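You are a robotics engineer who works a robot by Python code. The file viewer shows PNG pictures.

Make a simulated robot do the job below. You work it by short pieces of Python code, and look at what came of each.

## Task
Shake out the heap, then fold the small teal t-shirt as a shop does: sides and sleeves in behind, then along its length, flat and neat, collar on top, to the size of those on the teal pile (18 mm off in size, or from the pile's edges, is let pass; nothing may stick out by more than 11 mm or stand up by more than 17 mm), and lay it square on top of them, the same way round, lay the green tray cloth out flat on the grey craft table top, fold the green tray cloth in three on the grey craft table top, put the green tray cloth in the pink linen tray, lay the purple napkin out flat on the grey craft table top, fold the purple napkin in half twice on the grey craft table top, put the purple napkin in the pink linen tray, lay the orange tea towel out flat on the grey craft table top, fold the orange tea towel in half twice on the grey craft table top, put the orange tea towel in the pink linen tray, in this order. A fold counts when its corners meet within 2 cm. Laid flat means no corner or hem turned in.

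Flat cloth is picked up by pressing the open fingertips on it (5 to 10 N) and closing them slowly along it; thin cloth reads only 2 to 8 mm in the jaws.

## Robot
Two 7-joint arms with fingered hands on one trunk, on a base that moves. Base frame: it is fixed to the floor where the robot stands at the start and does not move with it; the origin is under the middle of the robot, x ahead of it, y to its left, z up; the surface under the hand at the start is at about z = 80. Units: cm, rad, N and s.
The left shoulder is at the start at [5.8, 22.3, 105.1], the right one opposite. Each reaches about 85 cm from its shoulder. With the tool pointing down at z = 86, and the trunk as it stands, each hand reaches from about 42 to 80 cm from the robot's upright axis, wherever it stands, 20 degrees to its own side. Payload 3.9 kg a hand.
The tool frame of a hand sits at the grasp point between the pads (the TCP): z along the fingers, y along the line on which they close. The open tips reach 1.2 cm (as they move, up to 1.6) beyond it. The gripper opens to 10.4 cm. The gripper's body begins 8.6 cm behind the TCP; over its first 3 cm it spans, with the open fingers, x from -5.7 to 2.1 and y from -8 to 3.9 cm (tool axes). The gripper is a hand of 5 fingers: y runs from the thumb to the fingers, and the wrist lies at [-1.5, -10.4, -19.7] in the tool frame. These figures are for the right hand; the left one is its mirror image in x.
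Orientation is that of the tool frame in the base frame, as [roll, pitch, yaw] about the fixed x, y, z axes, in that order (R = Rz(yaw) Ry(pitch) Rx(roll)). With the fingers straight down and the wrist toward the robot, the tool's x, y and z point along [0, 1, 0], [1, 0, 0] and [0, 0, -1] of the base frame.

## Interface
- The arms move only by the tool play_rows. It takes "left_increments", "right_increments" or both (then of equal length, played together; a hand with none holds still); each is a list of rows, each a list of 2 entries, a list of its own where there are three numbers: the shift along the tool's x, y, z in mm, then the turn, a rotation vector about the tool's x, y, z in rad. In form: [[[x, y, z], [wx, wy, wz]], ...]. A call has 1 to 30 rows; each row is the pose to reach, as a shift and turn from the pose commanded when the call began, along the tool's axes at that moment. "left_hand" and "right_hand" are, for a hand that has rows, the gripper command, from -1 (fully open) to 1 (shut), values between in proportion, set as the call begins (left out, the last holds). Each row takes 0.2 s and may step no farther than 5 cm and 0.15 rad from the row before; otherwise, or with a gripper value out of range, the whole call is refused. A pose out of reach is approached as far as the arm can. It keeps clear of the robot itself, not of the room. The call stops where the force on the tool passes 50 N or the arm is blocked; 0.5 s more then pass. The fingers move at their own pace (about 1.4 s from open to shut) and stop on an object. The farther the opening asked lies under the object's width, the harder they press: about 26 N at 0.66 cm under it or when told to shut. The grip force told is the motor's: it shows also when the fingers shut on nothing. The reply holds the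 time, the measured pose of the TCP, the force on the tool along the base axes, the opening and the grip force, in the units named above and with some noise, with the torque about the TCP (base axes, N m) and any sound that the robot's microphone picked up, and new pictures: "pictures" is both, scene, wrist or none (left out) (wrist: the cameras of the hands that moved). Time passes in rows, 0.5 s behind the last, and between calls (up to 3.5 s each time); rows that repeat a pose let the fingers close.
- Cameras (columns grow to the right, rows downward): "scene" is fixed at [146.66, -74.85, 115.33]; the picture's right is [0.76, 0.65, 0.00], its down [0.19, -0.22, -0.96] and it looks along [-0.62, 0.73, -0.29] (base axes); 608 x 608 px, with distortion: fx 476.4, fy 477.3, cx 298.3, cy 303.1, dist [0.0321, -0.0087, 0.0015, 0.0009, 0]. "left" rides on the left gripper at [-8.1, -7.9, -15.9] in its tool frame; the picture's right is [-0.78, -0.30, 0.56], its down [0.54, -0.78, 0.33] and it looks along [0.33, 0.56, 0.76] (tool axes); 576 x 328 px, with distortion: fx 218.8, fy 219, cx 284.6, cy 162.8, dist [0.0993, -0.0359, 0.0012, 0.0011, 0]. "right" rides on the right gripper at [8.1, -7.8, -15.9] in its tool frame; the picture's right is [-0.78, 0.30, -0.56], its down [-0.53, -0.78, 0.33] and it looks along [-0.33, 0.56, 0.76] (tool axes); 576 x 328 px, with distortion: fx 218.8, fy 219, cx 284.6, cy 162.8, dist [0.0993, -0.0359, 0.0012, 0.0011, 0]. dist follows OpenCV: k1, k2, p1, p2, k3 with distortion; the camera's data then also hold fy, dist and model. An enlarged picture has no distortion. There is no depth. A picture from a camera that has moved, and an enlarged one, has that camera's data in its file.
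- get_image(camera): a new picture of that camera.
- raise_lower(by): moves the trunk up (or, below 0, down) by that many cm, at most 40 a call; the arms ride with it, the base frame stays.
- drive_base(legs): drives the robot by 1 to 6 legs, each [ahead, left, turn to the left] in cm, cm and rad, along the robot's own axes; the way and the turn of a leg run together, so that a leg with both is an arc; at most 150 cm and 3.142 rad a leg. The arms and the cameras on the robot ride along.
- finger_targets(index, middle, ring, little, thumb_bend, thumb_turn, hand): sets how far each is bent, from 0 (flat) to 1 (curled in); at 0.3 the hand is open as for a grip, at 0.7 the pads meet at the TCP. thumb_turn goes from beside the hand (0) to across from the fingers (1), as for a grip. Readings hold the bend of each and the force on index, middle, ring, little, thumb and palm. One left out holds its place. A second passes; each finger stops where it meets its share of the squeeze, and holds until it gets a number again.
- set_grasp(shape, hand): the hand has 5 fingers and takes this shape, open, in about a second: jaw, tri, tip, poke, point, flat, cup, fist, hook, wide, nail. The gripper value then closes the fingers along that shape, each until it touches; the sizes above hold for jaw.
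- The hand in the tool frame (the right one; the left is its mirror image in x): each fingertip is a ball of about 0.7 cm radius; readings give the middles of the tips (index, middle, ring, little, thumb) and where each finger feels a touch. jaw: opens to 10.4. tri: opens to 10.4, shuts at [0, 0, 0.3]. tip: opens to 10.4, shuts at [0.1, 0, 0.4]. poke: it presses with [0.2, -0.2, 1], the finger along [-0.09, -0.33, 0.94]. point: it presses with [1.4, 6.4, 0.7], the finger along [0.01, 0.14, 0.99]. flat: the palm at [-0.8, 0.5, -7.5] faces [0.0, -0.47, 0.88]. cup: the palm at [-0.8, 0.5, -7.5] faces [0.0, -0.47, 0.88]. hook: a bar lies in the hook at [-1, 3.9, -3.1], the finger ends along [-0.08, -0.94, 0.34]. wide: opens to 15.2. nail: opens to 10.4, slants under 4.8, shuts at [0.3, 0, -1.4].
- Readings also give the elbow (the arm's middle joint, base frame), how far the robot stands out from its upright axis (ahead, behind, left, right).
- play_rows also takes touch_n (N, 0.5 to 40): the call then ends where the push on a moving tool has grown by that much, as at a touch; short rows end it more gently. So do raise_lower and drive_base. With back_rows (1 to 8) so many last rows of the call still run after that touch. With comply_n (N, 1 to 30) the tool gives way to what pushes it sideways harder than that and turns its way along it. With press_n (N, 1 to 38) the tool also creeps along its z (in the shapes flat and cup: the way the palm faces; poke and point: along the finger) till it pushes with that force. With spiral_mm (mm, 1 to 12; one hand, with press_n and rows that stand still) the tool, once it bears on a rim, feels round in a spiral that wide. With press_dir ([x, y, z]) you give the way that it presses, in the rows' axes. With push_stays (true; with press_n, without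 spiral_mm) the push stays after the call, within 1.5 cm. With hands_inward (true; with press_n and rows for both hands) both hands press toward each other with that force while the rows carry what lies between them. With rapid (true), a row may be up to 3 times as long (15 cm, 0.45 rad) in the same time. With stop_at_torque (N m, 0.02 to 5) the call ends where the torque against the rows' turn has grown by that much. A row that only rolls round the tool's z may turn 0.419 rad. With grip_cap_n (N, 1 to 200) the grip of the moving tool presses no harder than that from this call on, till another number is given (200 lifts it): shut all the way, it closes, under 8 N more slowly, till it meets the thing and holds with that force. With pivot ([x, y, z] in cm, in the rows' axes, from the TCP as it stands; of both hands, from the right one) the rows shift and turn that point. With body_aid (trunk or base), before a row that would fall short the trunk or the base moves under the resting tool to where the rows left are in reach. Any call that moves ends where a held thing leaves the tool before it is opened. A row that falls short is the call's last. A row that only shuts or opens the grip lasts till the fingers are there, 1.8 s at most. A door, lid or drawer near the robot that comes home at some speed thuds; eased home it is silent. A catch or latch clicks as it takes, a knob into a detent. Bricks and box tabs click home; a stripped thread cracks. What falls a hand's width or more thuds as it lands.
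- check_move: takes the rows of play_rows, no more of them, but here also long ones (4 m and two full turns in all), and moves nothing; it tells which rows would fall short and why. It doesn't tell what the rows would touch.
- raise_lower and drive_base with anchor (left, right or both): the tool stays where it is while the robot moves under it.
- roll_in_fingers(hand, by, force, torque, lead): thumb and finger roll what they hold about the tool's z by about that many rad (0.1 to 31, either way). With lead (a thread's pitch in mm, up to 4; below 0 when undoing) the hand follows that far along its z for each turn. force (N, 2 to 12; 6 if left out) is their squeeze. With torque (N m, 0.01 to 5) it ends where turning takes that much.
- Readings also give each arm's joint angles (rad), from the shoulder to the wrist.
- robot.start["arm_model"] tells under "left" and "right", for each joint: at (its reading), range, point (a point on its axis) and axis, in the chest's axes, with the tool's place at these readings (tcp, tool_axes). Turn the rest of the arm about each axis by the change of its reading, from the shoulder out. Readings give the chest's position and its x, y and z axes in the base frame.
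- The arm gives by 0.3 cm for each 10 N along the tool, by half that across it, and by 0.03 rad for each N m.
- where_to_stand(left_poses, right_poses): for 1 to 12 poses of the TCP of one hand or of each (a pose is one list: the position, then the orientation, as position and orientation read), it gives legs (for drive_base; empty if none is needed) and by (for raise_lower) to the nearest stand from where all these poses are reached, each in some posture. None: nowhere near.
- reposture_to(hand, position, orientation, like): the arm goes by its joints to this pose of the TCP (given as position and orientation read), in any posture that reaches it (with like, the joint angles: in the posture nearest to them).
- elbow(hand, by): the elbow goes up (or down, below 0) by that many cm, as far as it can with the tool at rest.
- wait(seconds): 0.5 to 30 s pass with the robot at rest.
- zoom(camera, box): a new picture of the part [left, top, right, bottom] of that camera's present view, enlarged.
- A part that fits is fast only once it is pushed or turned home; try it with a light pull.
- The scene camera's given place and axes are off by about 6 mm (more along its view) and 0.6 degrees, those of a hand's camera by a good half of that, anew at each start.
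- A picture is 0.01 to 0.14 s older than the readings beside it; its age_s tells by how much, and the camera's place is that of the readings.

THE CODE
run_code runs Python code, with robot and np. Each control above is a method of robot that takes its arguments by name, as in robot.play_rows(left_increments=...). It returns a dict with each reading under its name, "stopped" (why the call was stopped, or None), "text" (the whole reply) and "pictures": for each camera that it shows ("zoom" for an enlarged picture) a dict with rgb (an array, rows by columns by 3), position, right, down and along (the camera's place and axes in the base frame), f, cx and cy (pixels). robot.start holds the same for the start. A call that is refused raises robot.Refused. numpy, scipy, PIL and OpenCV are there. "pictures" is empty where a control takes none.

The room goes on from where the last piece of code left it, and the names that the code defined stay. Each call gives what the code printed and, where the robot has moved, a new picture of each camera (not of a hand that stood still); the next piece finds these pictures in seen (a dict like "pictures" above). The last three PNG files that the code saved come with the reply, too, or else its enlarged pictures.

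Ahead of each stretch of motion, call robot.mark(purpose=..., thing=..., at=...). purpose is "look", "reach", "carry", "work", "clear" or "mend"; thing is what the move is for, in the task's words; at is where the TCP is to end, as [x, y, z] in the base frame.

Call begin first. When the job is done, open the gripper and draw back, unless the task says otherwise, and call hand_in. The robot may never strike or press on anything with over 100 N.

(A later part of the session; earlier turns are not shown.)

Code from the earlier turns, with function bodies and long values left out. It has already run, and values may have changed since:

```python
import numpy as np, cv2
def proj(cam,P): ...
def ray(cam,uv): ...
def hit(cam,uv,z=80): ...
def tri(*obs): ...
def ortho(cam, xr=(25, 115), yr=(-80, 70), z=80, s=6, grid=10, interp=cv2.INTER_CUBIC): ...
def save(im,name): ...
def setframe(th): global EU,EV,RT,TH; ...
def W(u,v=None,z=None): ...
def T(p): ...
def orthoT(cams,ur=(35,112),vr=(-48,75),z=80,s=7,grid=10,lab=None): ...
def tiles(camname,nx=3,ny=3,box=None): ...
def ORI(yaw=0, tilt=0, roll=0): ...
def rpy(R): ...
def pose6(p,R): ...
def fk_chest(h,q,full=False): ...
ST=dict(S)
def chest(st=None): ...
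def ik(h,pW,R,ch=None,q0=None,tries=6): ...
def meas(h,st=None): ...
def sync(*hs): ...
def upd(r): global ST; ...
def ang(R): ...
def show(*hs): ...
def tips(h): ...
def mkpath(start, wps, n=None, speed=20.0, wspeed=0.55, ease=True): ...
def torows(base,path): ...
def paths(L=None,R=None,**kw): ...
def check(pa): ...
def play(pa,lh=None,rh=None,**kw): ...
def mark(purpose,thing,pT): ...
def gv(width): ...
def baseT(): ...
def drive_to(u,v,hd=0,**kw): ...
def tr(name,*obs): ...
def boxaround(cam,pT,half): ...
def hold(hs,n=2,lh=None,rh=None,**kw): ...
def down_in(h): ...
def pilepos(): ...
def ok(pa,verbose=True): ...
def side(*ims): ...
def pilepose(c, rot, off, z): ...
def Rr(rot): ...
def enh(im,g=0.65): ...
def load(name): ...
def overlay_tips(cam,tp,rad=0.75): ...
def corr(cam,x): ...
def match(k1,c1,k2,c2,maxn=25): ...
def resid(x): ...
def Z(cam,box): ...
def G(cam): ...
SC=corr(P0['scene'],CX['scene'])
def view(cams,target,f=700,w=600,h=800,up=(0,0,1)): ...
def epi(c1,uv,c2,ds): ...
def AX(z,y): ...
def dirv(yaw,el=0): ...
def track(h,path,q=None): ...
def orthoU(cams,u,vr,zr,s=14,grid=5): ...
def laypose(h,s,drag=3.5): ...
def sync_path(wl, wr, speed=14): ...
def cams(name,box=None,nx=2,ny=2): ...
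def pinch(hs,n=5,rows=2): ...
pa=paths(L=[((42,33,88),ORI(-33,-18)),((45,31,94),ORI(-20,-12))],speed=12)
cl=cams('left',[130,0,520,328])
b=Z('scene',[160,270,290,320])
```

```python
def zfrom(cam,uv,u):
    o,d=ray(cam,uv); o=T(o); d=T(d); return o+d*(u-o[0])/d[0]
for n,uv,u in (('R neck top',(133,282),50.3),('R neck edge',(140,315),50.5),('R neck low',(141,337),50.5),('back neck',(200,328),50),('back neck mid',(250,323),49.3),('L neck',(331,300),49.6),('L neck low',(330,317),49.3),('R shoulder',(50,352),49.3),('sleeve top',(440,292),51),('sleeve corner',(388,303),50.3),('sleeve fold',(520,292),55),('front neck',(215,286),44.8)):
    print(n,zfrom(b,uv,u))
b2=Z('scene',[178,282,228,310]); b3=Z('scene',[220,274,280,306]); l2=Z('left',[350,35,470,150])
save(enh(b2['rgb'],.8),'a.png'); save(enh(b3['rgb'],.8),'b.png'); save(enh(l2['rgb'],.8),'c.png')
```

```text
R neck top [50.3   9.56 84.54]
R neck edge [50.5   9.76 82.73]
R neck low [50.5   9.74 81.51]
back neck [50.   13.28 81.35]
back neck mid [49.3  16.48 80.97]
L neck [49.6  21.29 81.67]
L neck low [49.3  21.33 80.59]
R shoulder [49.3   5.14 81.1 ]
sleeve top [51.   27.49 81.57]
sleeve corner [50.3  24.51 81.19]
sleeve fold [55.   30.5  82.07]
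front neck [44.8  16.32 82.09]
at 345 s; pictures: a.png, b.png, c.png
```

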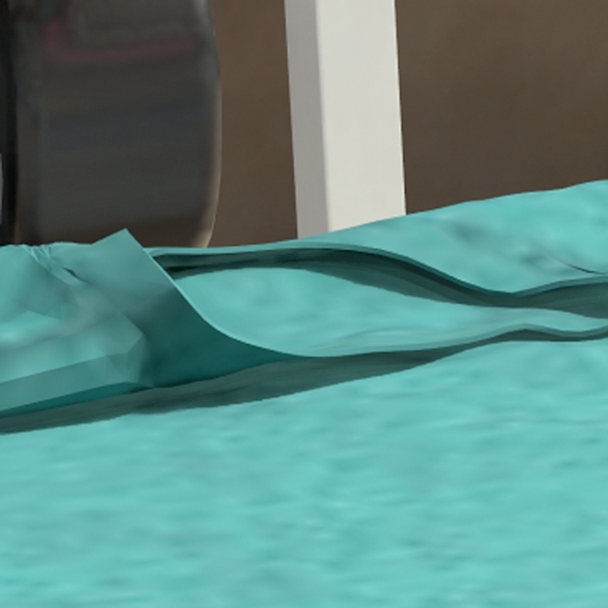

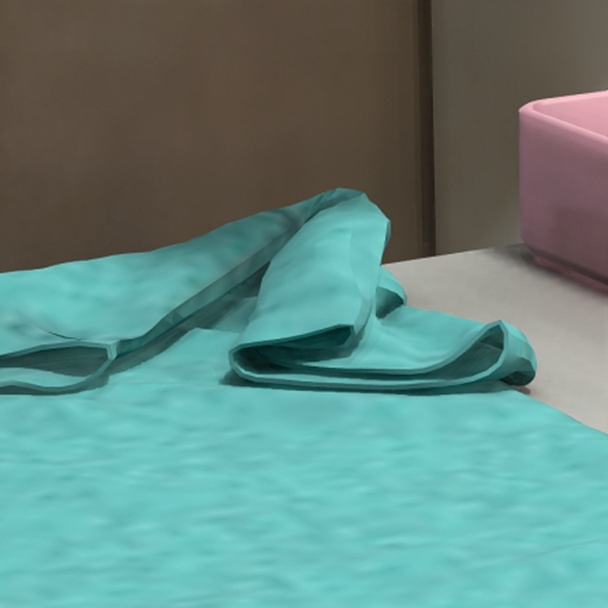

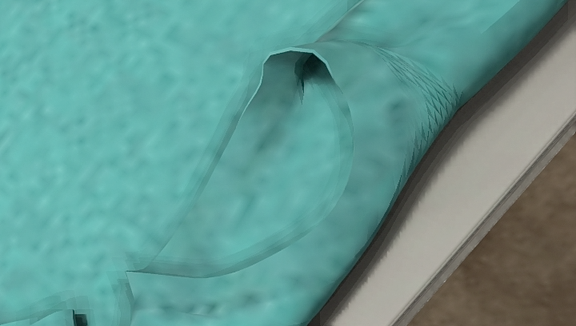

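```python
tr('R neck',(b2,(127,230)),(l2,(265,54))); tr('L neck',(b3,(113,346)),(l2,(127,271)))
mark('reach','teal t-shirt',(49.3,10.8,82.8))
r=upd(robot.set_grasp(shape='tip',hand='left')); sync('left'); print(ST['left_fingertips'],ST['left_bend'],ST['left_grip_width'])
g=np.array([49.3,10.8,82.8]); Rg=ORI(-65,0)
w1=[((48,17,91),ORI(-50,-3)),(g+[0,0,3.5],Rg),(g,Rg)]
w2=[((47,11,86.5),Rg),((42.5,11.2,88.5),ORI(-75,0)),((38,11.3,86),ORI(-85,0)),((35.7,11.3,82.5),ORI(-90,0))]
ok(paths(L=w1+w2,speed=12))
a=Z('scene',boxaround(SC,T(meas('left')[0])+[0,0,4],28)); save(a['rgb'],'a.png')
```

```text
R neck [49.58 10.49 84.19] [0.67 0.67]
L neck [49.58 21.27 81.66] [0.11 0.11]
[[-0.05, 5.84, 0.19], [0.88, -0.54, -4.38], [2.55, -0.74, -5.3], [3.59, -0.83, -5.82], [0.0, -5.98, 0.14]] [0.31, 0.9, 0.94, 0.94, 0.34, 0.98] 9.27
OK
at 346 s; pictures: scene, left, a.png
```

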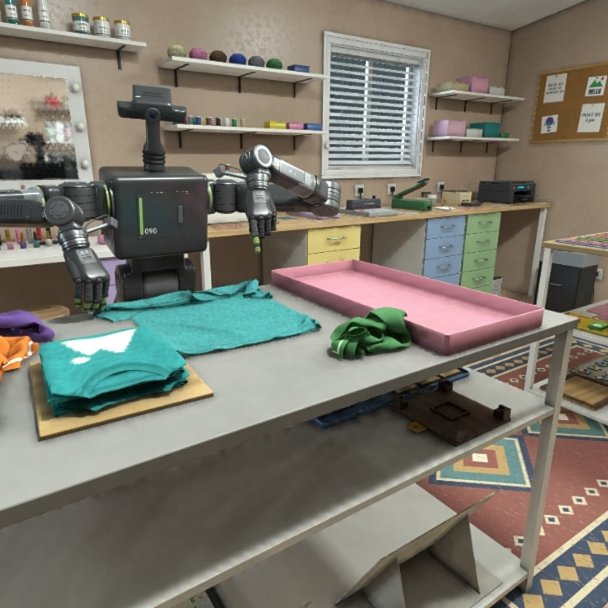

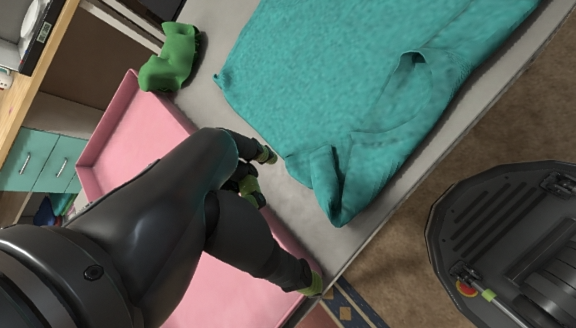

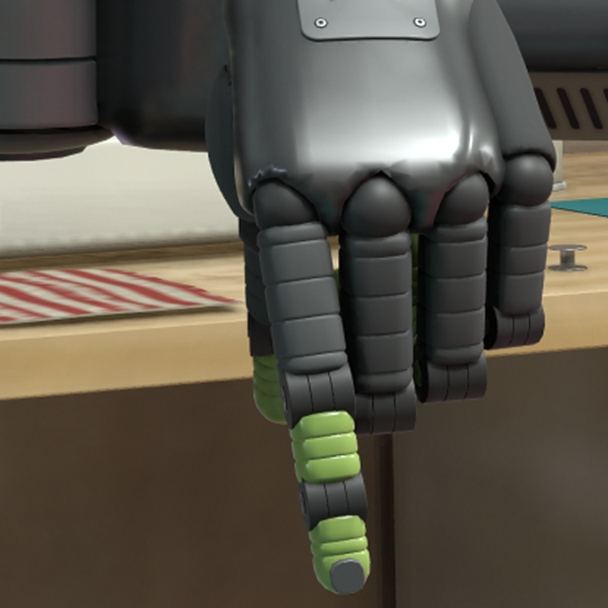

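```python
def shut(hs,**kw):
    r=hold(hs,1,lh=1 if 'left' in hs else None,rh=1 if 'right' in hs else None,**kw)
    for i in range(3):
        if all(ST[h+'_gripper_force']>10 for h in hs): break
        r=hold(hs,1)
    show(*hs); return r
r=play(paths(L=w1,speed=14),lh=gv(4)); show('left'); print(tips('left')[[0,4]])
a=Z('left',[210,120,380,290])
r=shut(['left']); print(tips('left')[[0,4]])
b=Z('left',[210,120,380,290]); c=Z('scene',[160,265,230,320])
```

```text
L T [49.09 10.8  82.59] ytr [-64.8  -0.    0.4] F [-0.2 -0.4  0.2] w 3.93 gf 0.1 ff [0.0, 0.1, 0.0, 0.0, 0.0, 0.1] q [ 1.4   0.48 -1.27  2.07  1.11 -1.23  0.4 ]
  t 350.8 stopped None
[[50.23  8.38 82.17]
 [47.9  13.29 82.32]]
L T [49.11 10.78 82.62] ytr [-64.8  -0.    0.3] F [-0.7 -0.7  0. ] w 0.0 gf 25.8 ff [0.1, 0.0, 0.0, 0.1, 0.1, 0.0] q [ 1.4   0.48 -1.27  2.07  1.11 -1.23  0.4 ]
  t 352.7 stopped None
[[48.98 10.4  82.19]
 [48.89 11.68 82.19]]
at 353 s; pictures: scene, left, 454_zoom.png, 456_zoom.png, 457_zoom.png
```

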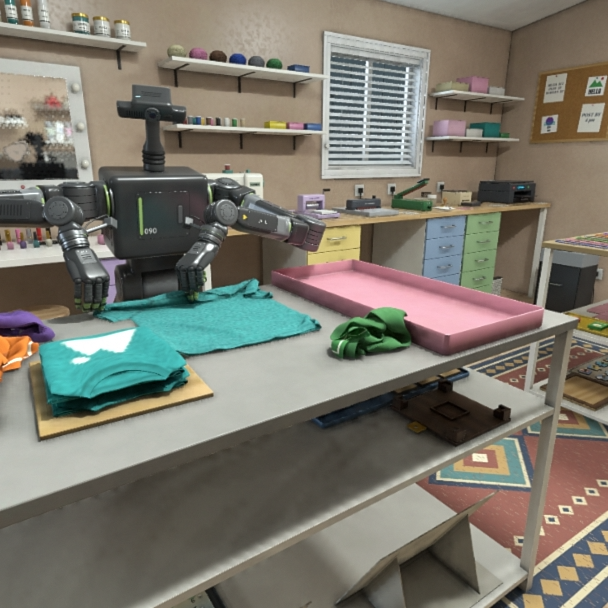

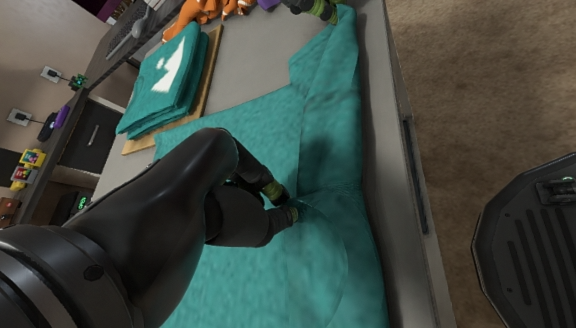

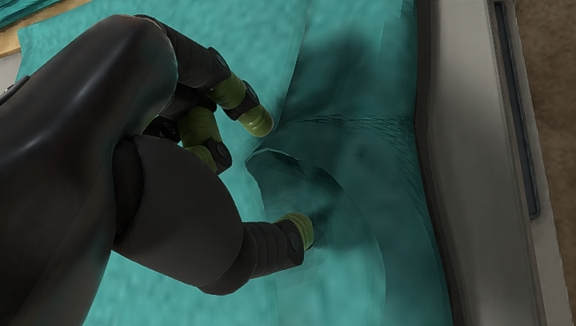

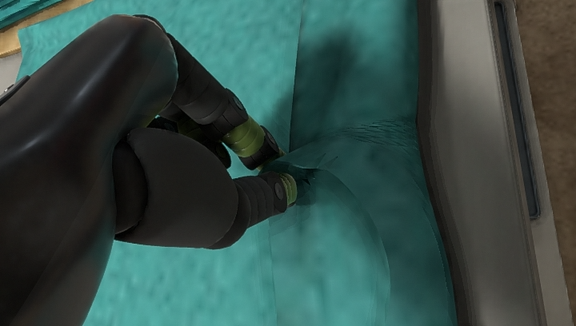

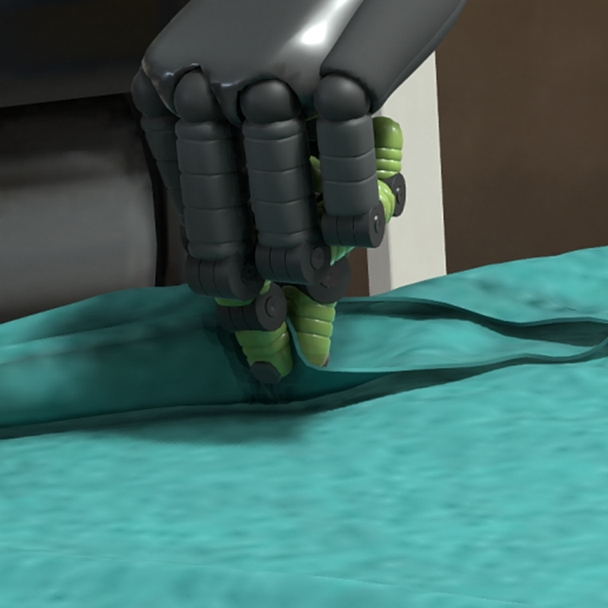

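```python
mark('work','teal t-shirt',w2[-1][0])
r=play(paths(L=w2,speed=12)); show()
b=Z('scene',[80,265,300,365]); cl=cams('left',[130,0,520,328])
save(orthoT(cl,ur=(30,66),vr=(-16,36),z=81,s=16,grid=2),'a.png'); save(b['rgb'],'b.png')
```

```text
L T [35.68 11.1  82.42] ytr [-89.5  -0.4   0.3] F [ 0.6 -1.4 -0.1] w 0.0 gf 25.8 ff [0.0, 0.0, 0.0, 0.0, 0.0, 0.1] q [ 1.36  0.48 -1.31  2.37  1.22 -1.24  0.26]
R T [ 44.34 -11.04  82.29] ytr [15.1 -9.7  0.2] F [-0.7  2.   0.1] w 0.0 gf 25.7 ff [0.0, 0.0, 0.1, 0.1, 0.0, 0.0] q [ 1.72  1.4  -1.59  2.46 -1.96  1.22 -2.27]
  t 355.7 stopped None
at 356 s; pictures: scene, left, a.png, b.png
```

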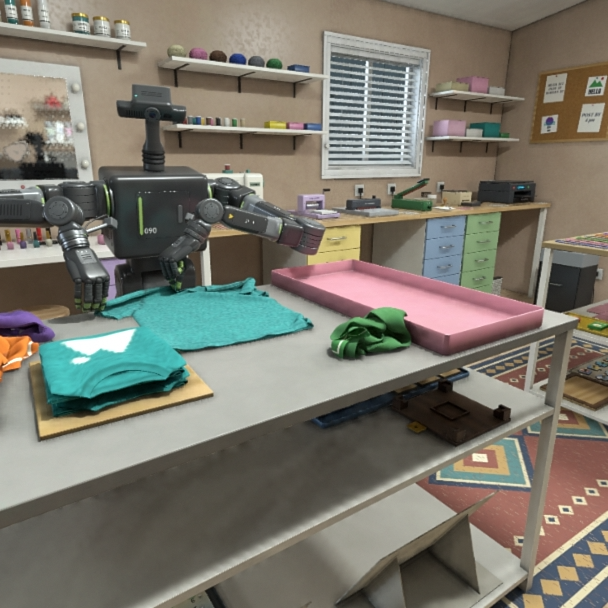

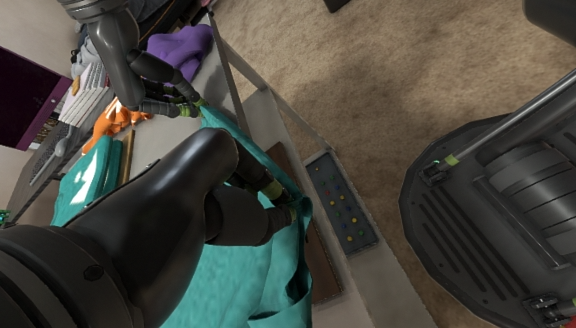

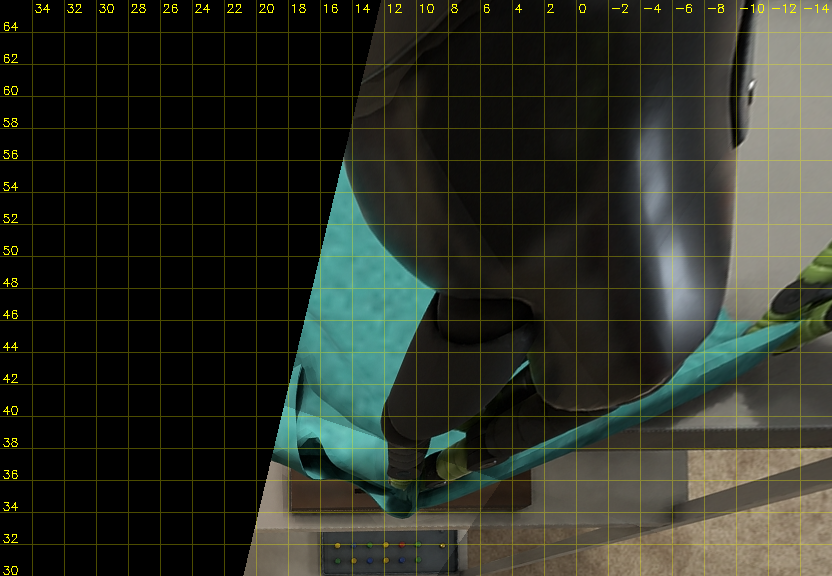

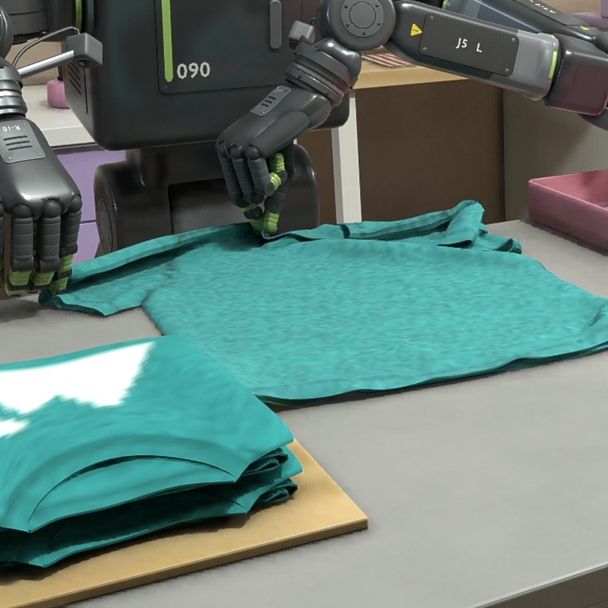

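```python
mark('clear','teal t-shirt',(45,22,94))
r=hold(['left','right'],1,lh=gv(5),rh=gv(8))
pa=paths(L=[((36.5,13,89),ORI(-85,0)),((46,22,95),ORI(-50,0))],R=[((45,-12,89),ORI(12,-8)),((50,-12,94),ORI(5,-4))],speed=18)
if ok(pa): r=play(pa); show()
b=Z('scene',[70,240,330,360]); save(b['rgb'],'b.png')
```

```text
OK
L T [45.98 21.67 94.69] ytr [-49.7   0.1   0.1] F [ 0.1  0.6 -0.1] w 5.08 gf 0.0 ff [0.0, 0.0, 0.0, 0.0, 0.0, 0.0] q [ 1.6   0.77 -1.    2.33  1.42 -1.47  0.65]
R T [ 50.03 -12.06  93.85] ytr [ 5.  -3.8 -0.2] F [-0.5  1.  -0.1] w 7.98 gf 0.1 ff [0.0, 0.0, 0.0, 0.0, 0.0, 0.0] q [ 1.9   1.29 -1.37  2.3  -1.76  1.46 -2.21]
  t 359.9 stopped None
at 360 s; pictures: scene, right, left, b.png
```

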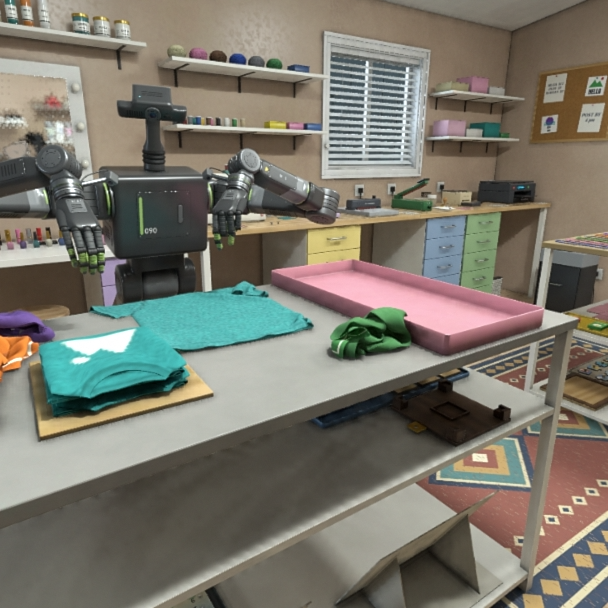

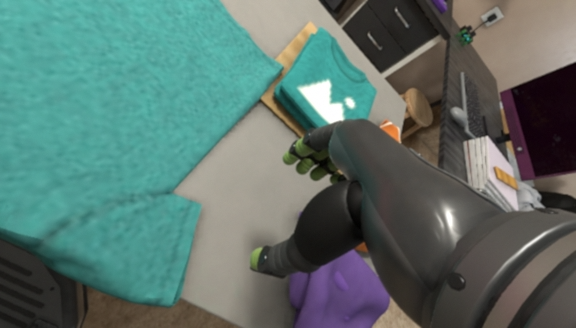

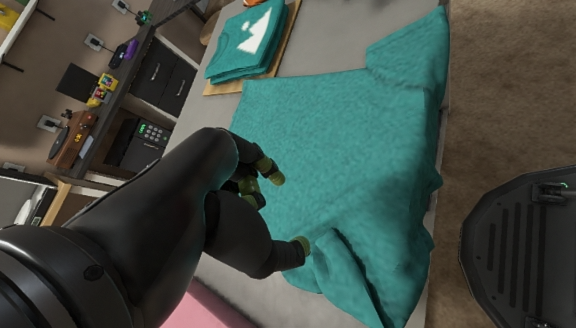

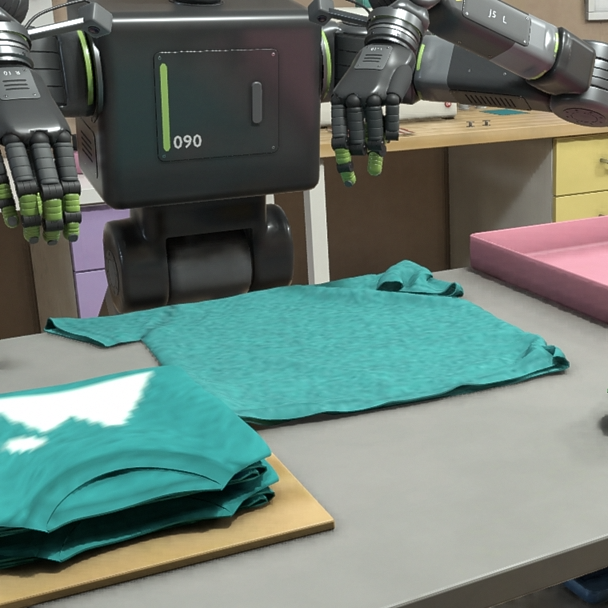

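```python
cl=cams('left',[200,0,480,328]); cr=cams('right',[0,0,320,328])
save(side(orthoT(cl,ur=(32,88),vr=(-16,38),z=80.6,s=12,grid=5),orthoT(cr,ur=(32,88),vr=(-18,24),z=80.6,s=12,grid=5)),'a.png')
b=Z('scene',[275,300,325,340]); save(enh(b['rgb'],.8),'b.png'); c=Z('left',[270,210,430,328]); save(enh(c['rgb'],.7),'c.png')
```

```text
at 360 s; pictures: a.png, b.png, c.png
```

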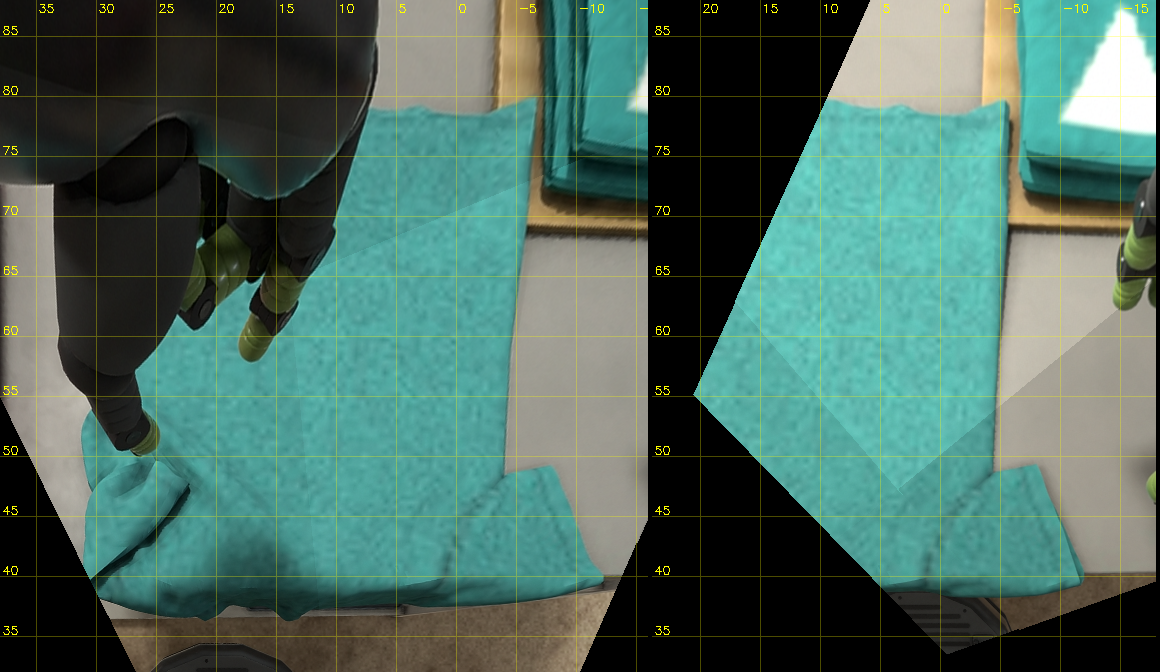

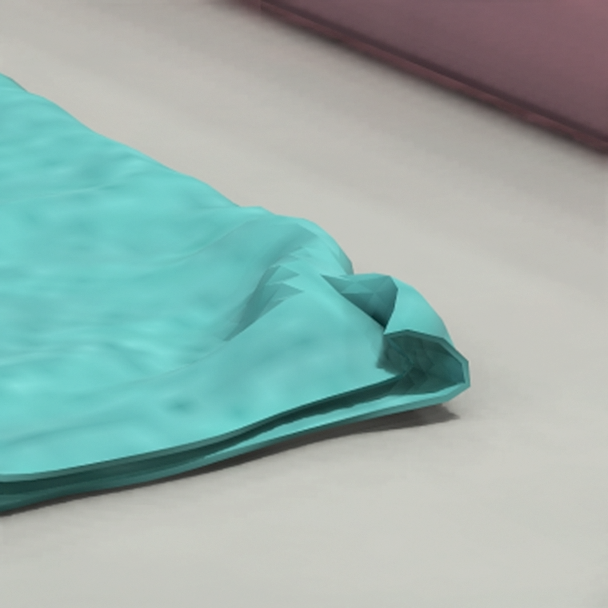

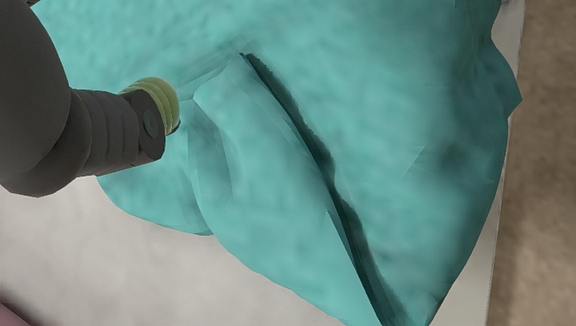

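```python
mark('reach','teal t-shirt',(77.5,-1.5,81.4))
r=upd(robot.set_grasp(shape='tip',hand='right')); sync()
RR_=ORI(15,0,-15); RL_=ORI(0,0,0)
pa=paths(L=[((62,27,94),ORI(-20,0)),((75.5,27,87.5),RL_)],R=[((64,-5,93),ORI(10,0,-8)),((76.5,-1,87.5),RR_)],speed=20)
if ok(pa): r=play(pa,lh=gv(4),rh=gv(4)); show()
cl=cams('left',[260,100,480,328],1,2); cr=cams('right',[80,100,320,328],1,2)
save(side(orthoT(cl,ur=(68,86),vr=(16,34),z=80.8,s=30,grid=2),orthoT(cr,ur=(68,86),vr=(-9,9),z=80.8,s=30,grid=2)),'a.png')
```

```text
OK
L T [75.51 27.13 87.39] ytr [ 0.  -0.  -0.1] F [ 0.4  0.7 -0.6] w 3.92 gf 0.1 ff [0.0, 0.0, 0.0, 0.0, 0.0, 0.0] q [ 1.57  0.46 -1.21  1.36  0.88 -1.38  0.84]
R T [76.67 -1.3  87.57] ytr [ 14.6  -0.  -14.9] F [-0.1  1.1  1.2] w 3.93 gf 0.0 ff [0.0, 0.0, 0.0, 0.0, 0.0, 0.0] q [ 1.8   0.49 -1.59  1.33 -2.1   1.18 -2.53]
  t 364.2 stopped None
at 364 s; pictures: scene, right, left, a.png
```

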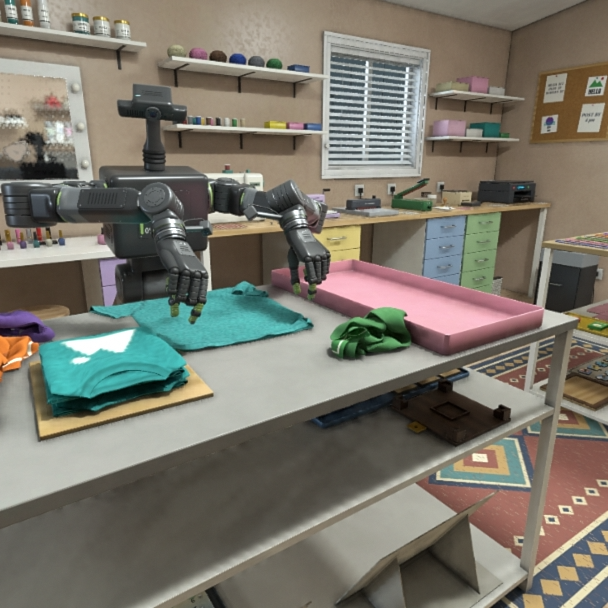

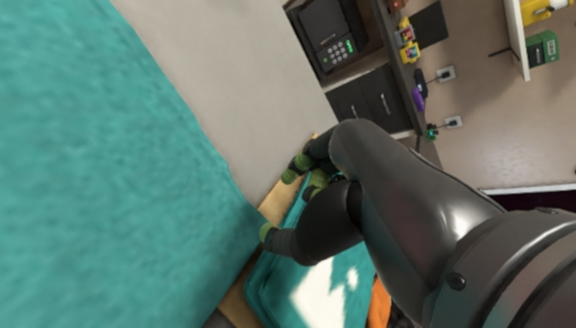

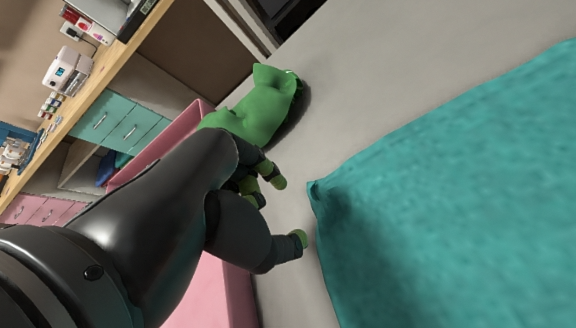

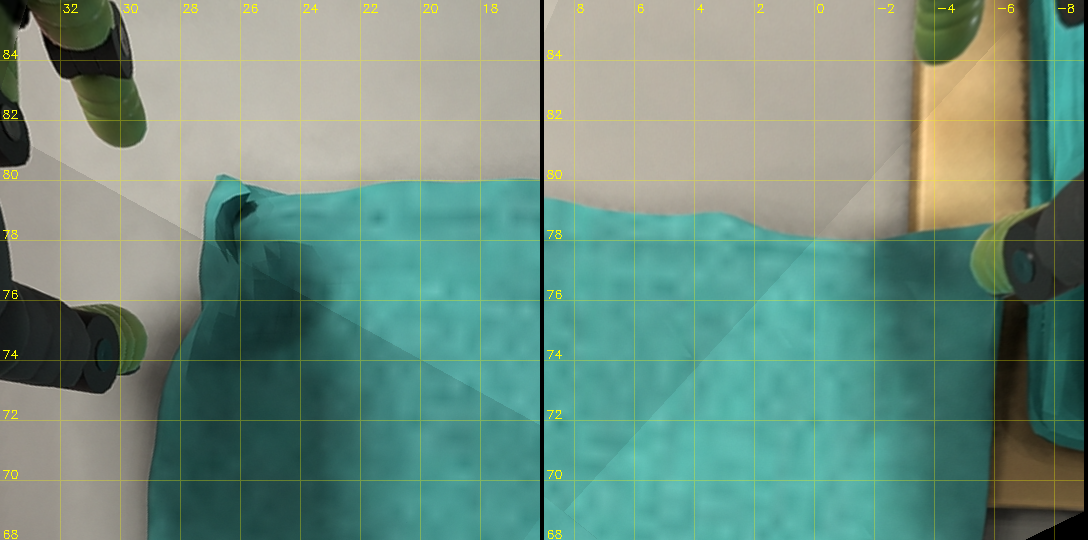

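```python
r=play(paths(L=[((78.0,26.4,83.5),RL_),((78.3,26.4,81.6),RL_)],R=[((77,-1.2,83.5),RR_),((77,-1.2,81.55),RR_)],speed=10))
r=pinch(['left','right']); print(tips('left')[[0,4]],tips('right')[[0,4]])
a=Z('left',[230,140,370,270]); b=Z('right',[210,140,350,270])
```

```text
L T [78.1  26.57 81.29] ytr [-0.2 -0.1 -0.1] F [-0.6  0.2  3.2] w 3.92 gf 0.0 ff [0.2, 0.1, 0.0, 0.0, 0.0, 0.0] q [ 1.51  0.39 -1.25  1.2   0.83 -1.23  0.81]
R T [77.1  -1.37 81.31] ytr [ 14.6  -0.  -14.9] F [-0.4  0.8  4.4] w 3.94 gf 0.1 ff [1.3, 0.0, 0.0, 0.1, 0.0, 0.0] q [ 1.71  0.48 -1.63  1.31 -2.18  1.09 -2.49]
  t 366.7 stopped None
L T [78.2  26.45 81.33] ytr [-0.2 -0.1 -0.2] F [-1.   0.   3.3] w 0.0 gf 25.6 ff [0.1, 0.0, 0.0, 0.1, 0.0, 0.0] q [ 1.51  0.39 -1.25  1.2   0.83 -1.23  0.81]
R T [77.08 -1.42 81.32] ytr [ 14.6  -0.  -14.9] F [-1.1 -0.3  4.3] w 0.0 gf 26.1 ff [0.0, 0.1, 0.0, 0.0, 0.0, 0.0] q [ 1.71  0.48 -1.63  1.3  -2.17  1.09 -2.49]
  t 368.7 stopped None
[[78.49 25.85 80.92]
 [77.1  26.48 81.01]] [[77.2  -1.13 80.89]
 [75.99 -1.94 81.08]]
at 369 s; pictures: scene, right, left, 498_zoom.png, 499_zoom.png
```

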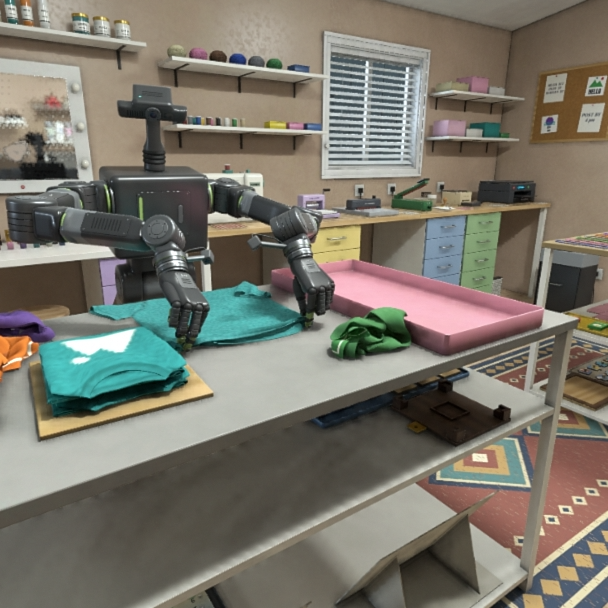

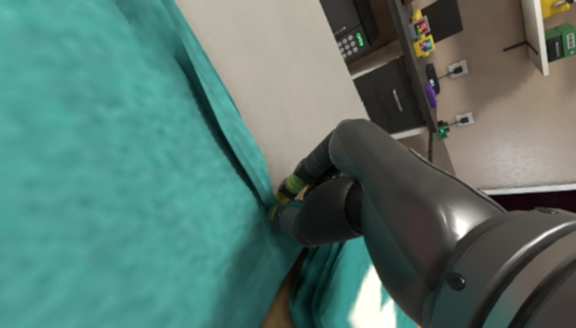

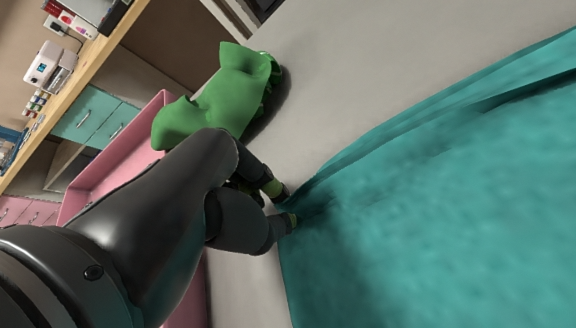

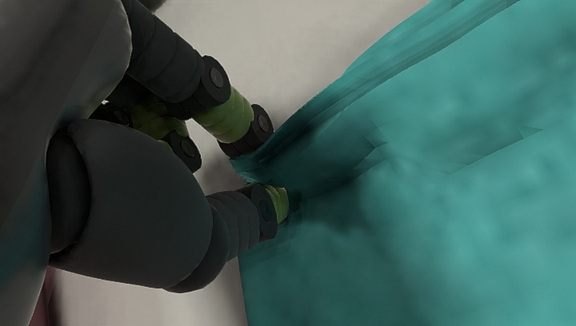

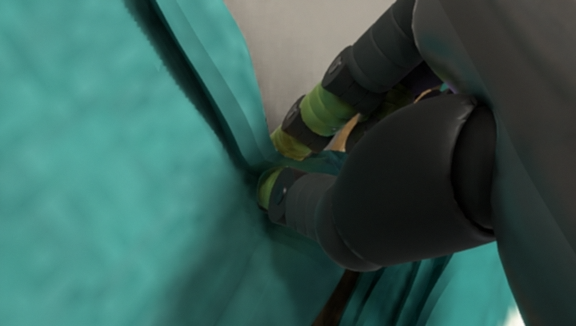

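```python
mark('work','teal t-shirt',(84,2,83))
pa=sync_path([((78.6,28.8,83.5),ORI(0,2)),((81,31.3,83.5),ORI(0,6)),((84.3,31.8,82.6),ORI(0,10))],[((77.8,0,83.5),ORI(12,2,-12)),((80.8,1.7,83.5),ORI(8,6,-8)),((84.5,2.1,82.6),ORI(3,10,-3))],speed=7)
if ok(pa): r=play(pa); show()
sc=[G('scene')]+tiles('scene',2,1,[60,270,400,380])
save(orthoT(sc,ur=(34,94),vr=(-16,44),z=80.6,s=13,grid=5),'a.png'); b=Z('scene',[80,255,380,375]); save(b['rgb'],'b.png')
```

```text
OK
L T [84.36 31.82 82.21] ytr [ 0.1 10.1  0.1] F [-0.1 -1.  -1.2] w 0.01 gf 25.7 ff [0.0, 0.0, 0.0, 0.0, 0.0, 0.1] q [ 1.5   0.41 -1.22  1.05  0.74 -1.    0.71]
R T [84.32  2.15 82.31] ytr [ 3.4  9.9 -3. ] F [0.3 0.3 0.3] w 0.0 gf 25.6 ff [0.0, 0.0, 0.0, 0.1, 0.1, 0.0] q [ 1.66  0.32 -1.56  1.   -2.24  0.91 -2.31]
  t 371.7 stopped None
at 372 s; pictures: scene, right, left, a.png, b.png
```

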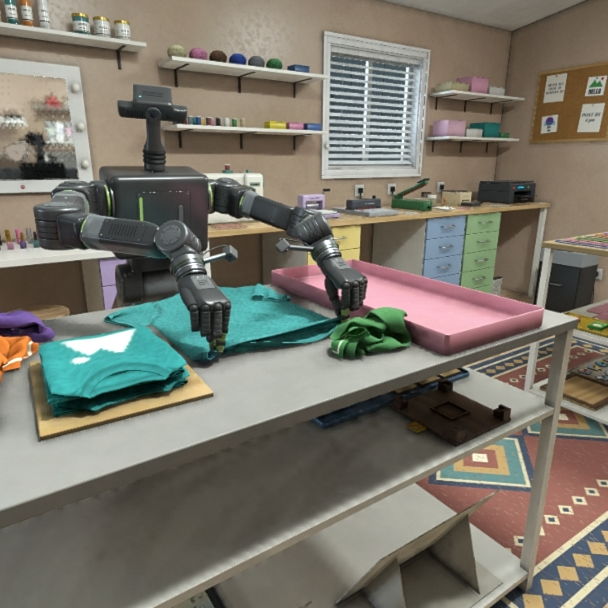

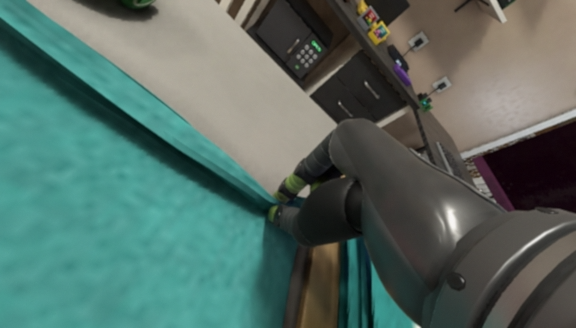

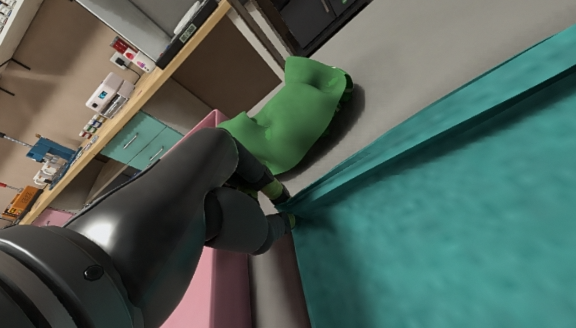

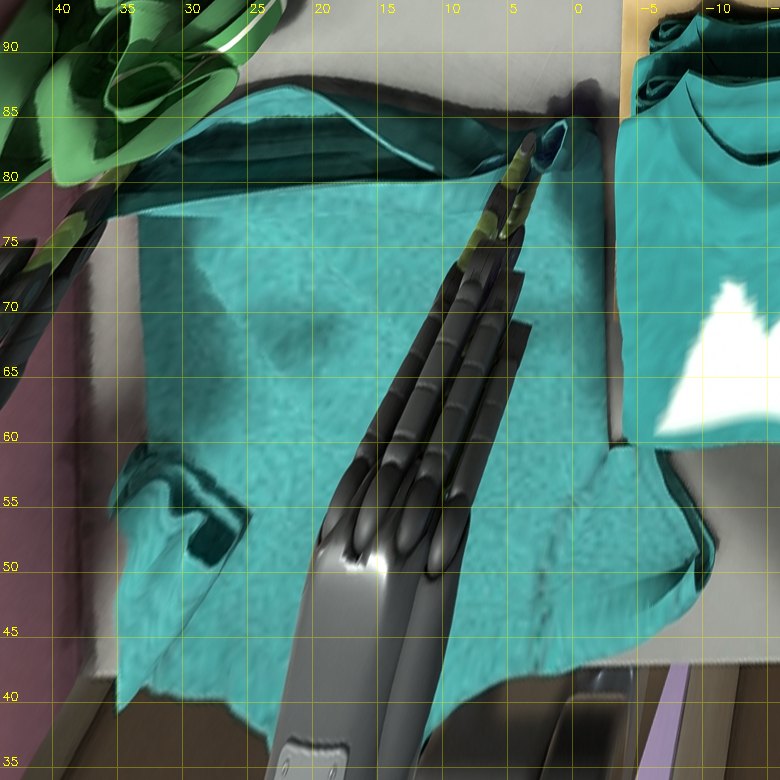

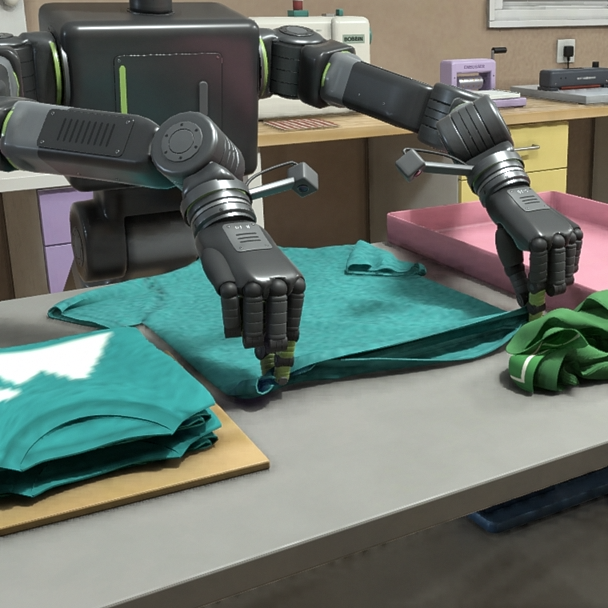

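```python
b=Z('scene',[195,325,275,375]); c=Z('scene',[265,300,355,360]); save(enh(b['rgb'],.7),'a.png'); save(enh(c['rgb'],.7),'b.png')
```

```text
at 372 s; pictures: a.png, b.png
```

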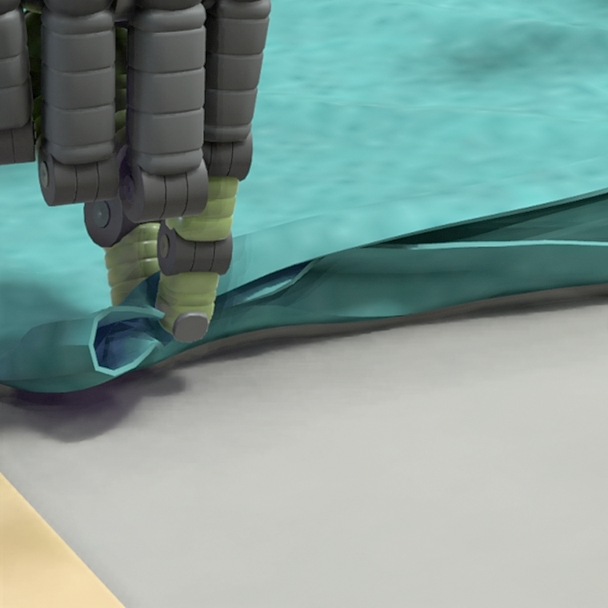

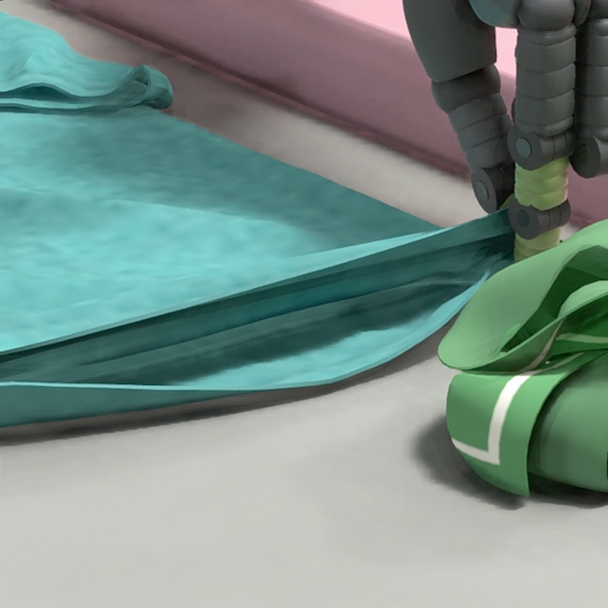

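```python
mark('clear','teal t-shirt',(84,2,88))
r=hold(['left','right'],1,lh=gv(2.5),rh=gv(2.5))
r=play(paths(L=[((84.5,31.6,87),ORI(0,10))],R=[((84.8,2.1,87),ORI(3,10,-3))],speed=12))
b=Z('scene',[170,285,370,375]); save(b['rgb'],'b.png'); show()
```

```text
STOPPED: stopped in row 3 (left hand): the held thing left the tool; the commanded pose is now the measured one
L T [84.52 31.72 84.85] ytr [ 0.1 10.1  0.1] F [0.4 0.  0.2] w 2.26 gf 0.0 ff [0.0, 0.1, 0.0, 0.1, 0.0, 0.1] q [ 1.55  0.42 -1.23  1.06  0.78 -1.03  0.7 ]
R T [84.6   2.12 84.95] ytr [ 3.4 10.  -3. ] F [ 0.3 -0.3 -0.7] w 2.69 gf 0.0 ff [0.1, 0.0, 0.1, 0.0, 0.1, 0.0] q [ 1.7   0.32 -1.55  1.   -2.21  0.95 -2.34]
  t 374.2 stopped stopped in row 3 (left hand): the held thing left the tool; the commanded pose is now the measured one
at 374 s; pictures: scene, right, left, b.png
```

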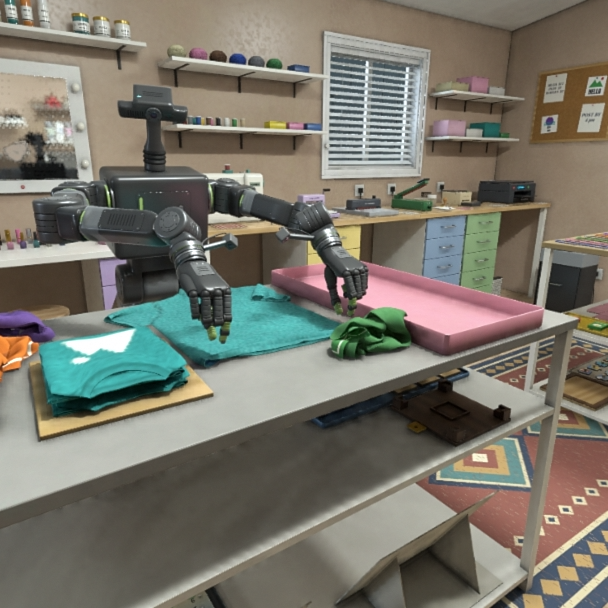

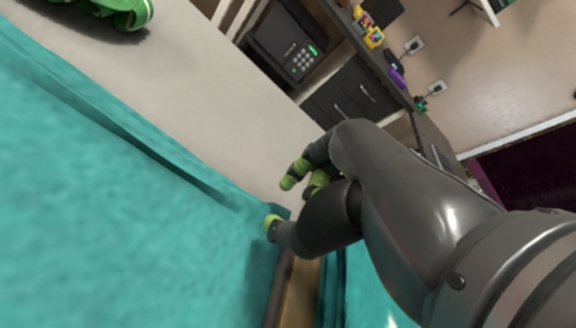

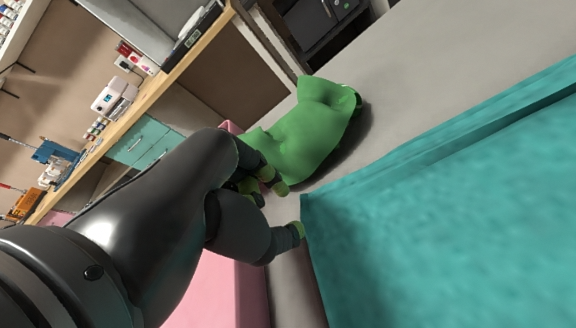

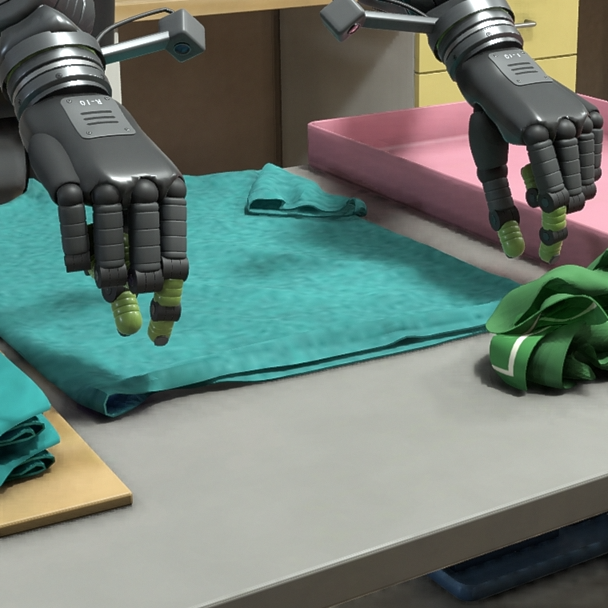

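```python
mark('reach','teal t-shirt',(53,28,88))
pa=paths(L=[((80,29,92),ORI(-5,8)),((62,20,99),ORI(-25,0)),((47,15,98),ORI(-40,-8))],R=[((83,3,91),ORI(20,8,-10)),((78,6,95),ORI(55,0,-22))],speed=22)
if ok(pa):
    r=play(pa,lh=gv(4),rh=gv(4)); 
    M1=cams('left',[180,0,520,328])
    r=drive_to(8,28); show()
    M2=cams('left',[180,0,520,328]); M3=cams('right',[0,0,330,328])
    save(side(orthoT(M1,ur=(36,92),vr=(-14,38),z=80.6,s=11,grid=5),orthoT(M2,ur=(36,92),vr=(-14,38),z=80.6,s=11,grid=5)),'a.png')
    save(orthoT(M3,ur=(60,95),vr=(-6,40),z=80.6,s=16,grid=2),'b.png')
```

```text
right hand would fall short: row 9, 10, 11, 12, 13 (row 9: joint 7 at its end (1 is at the shoulder); short by 0.9 cm and 0.087 rad; another posture of the arm reaches the last pose; with body_aid the robot looks for a place from which the rows are in reach)
at 374 s; pictures: scene
```

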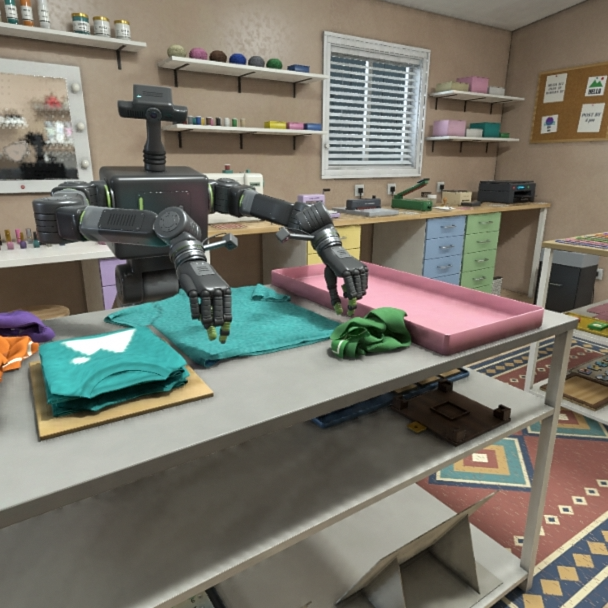

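```python
pa=paths(L=[((80,29,92),ORI(-5,8)),((62,22,99),ORI(-25,0)),((47,17,98),ORI(-40,-8))],R=[((83,2,92),ORI(3,14,-3)),((79,0,100),ORI(8,25,-3))],speed=22)
if ok(pa):
    r=play(pa,lh=gv(4),rh=gv(4)); show()
    M1=cams('left',[180,0,520,328])
    save(orthoT(M1,ur=(36,92),vr=(-14,38),z=80.6,s=15,grid=5),'a.png')
    q=np.array(ST['right_joint angles']); qf=q+[0,0,0,0,np.pi,-2*q[5],np.pi]
    print(ik('right',W(78,4,98),ORI(60,0,-28),q0=qf))
```

```text
OK
L T [46.78 17.08 97.86] ytr [-40.2  -7.8   0.4] F [0.2 0.5 0.5] w 3.71 gf 0.0 ff [0.1, 0.1, 0.0, 0.0, 0.1, 0.0] q [ 1.75  0.48 -1.05  2.13  1.44 -1.71  0.9 ]
R T [78.83 -0.02 99.89] ytr [ 7.8 24.9 -2.9] F [ 0.2 -0.5  0.5] w 3.99 gf 0.0 ff [0.1, 0.0, 0.1, 0.1, 0.0, 0.1] q [ 1.88  0.62 -1.48  1.53 -2.33  1.03 -2.19]
  t 377.3 stopped None
(np.float64(0.0003269447211307493), array([ 1.86,  0.46, -1.39,  1.25,  1.35, -1.07, -0.38]))
at 377 s; pictures: scene, right, left, a.png
```

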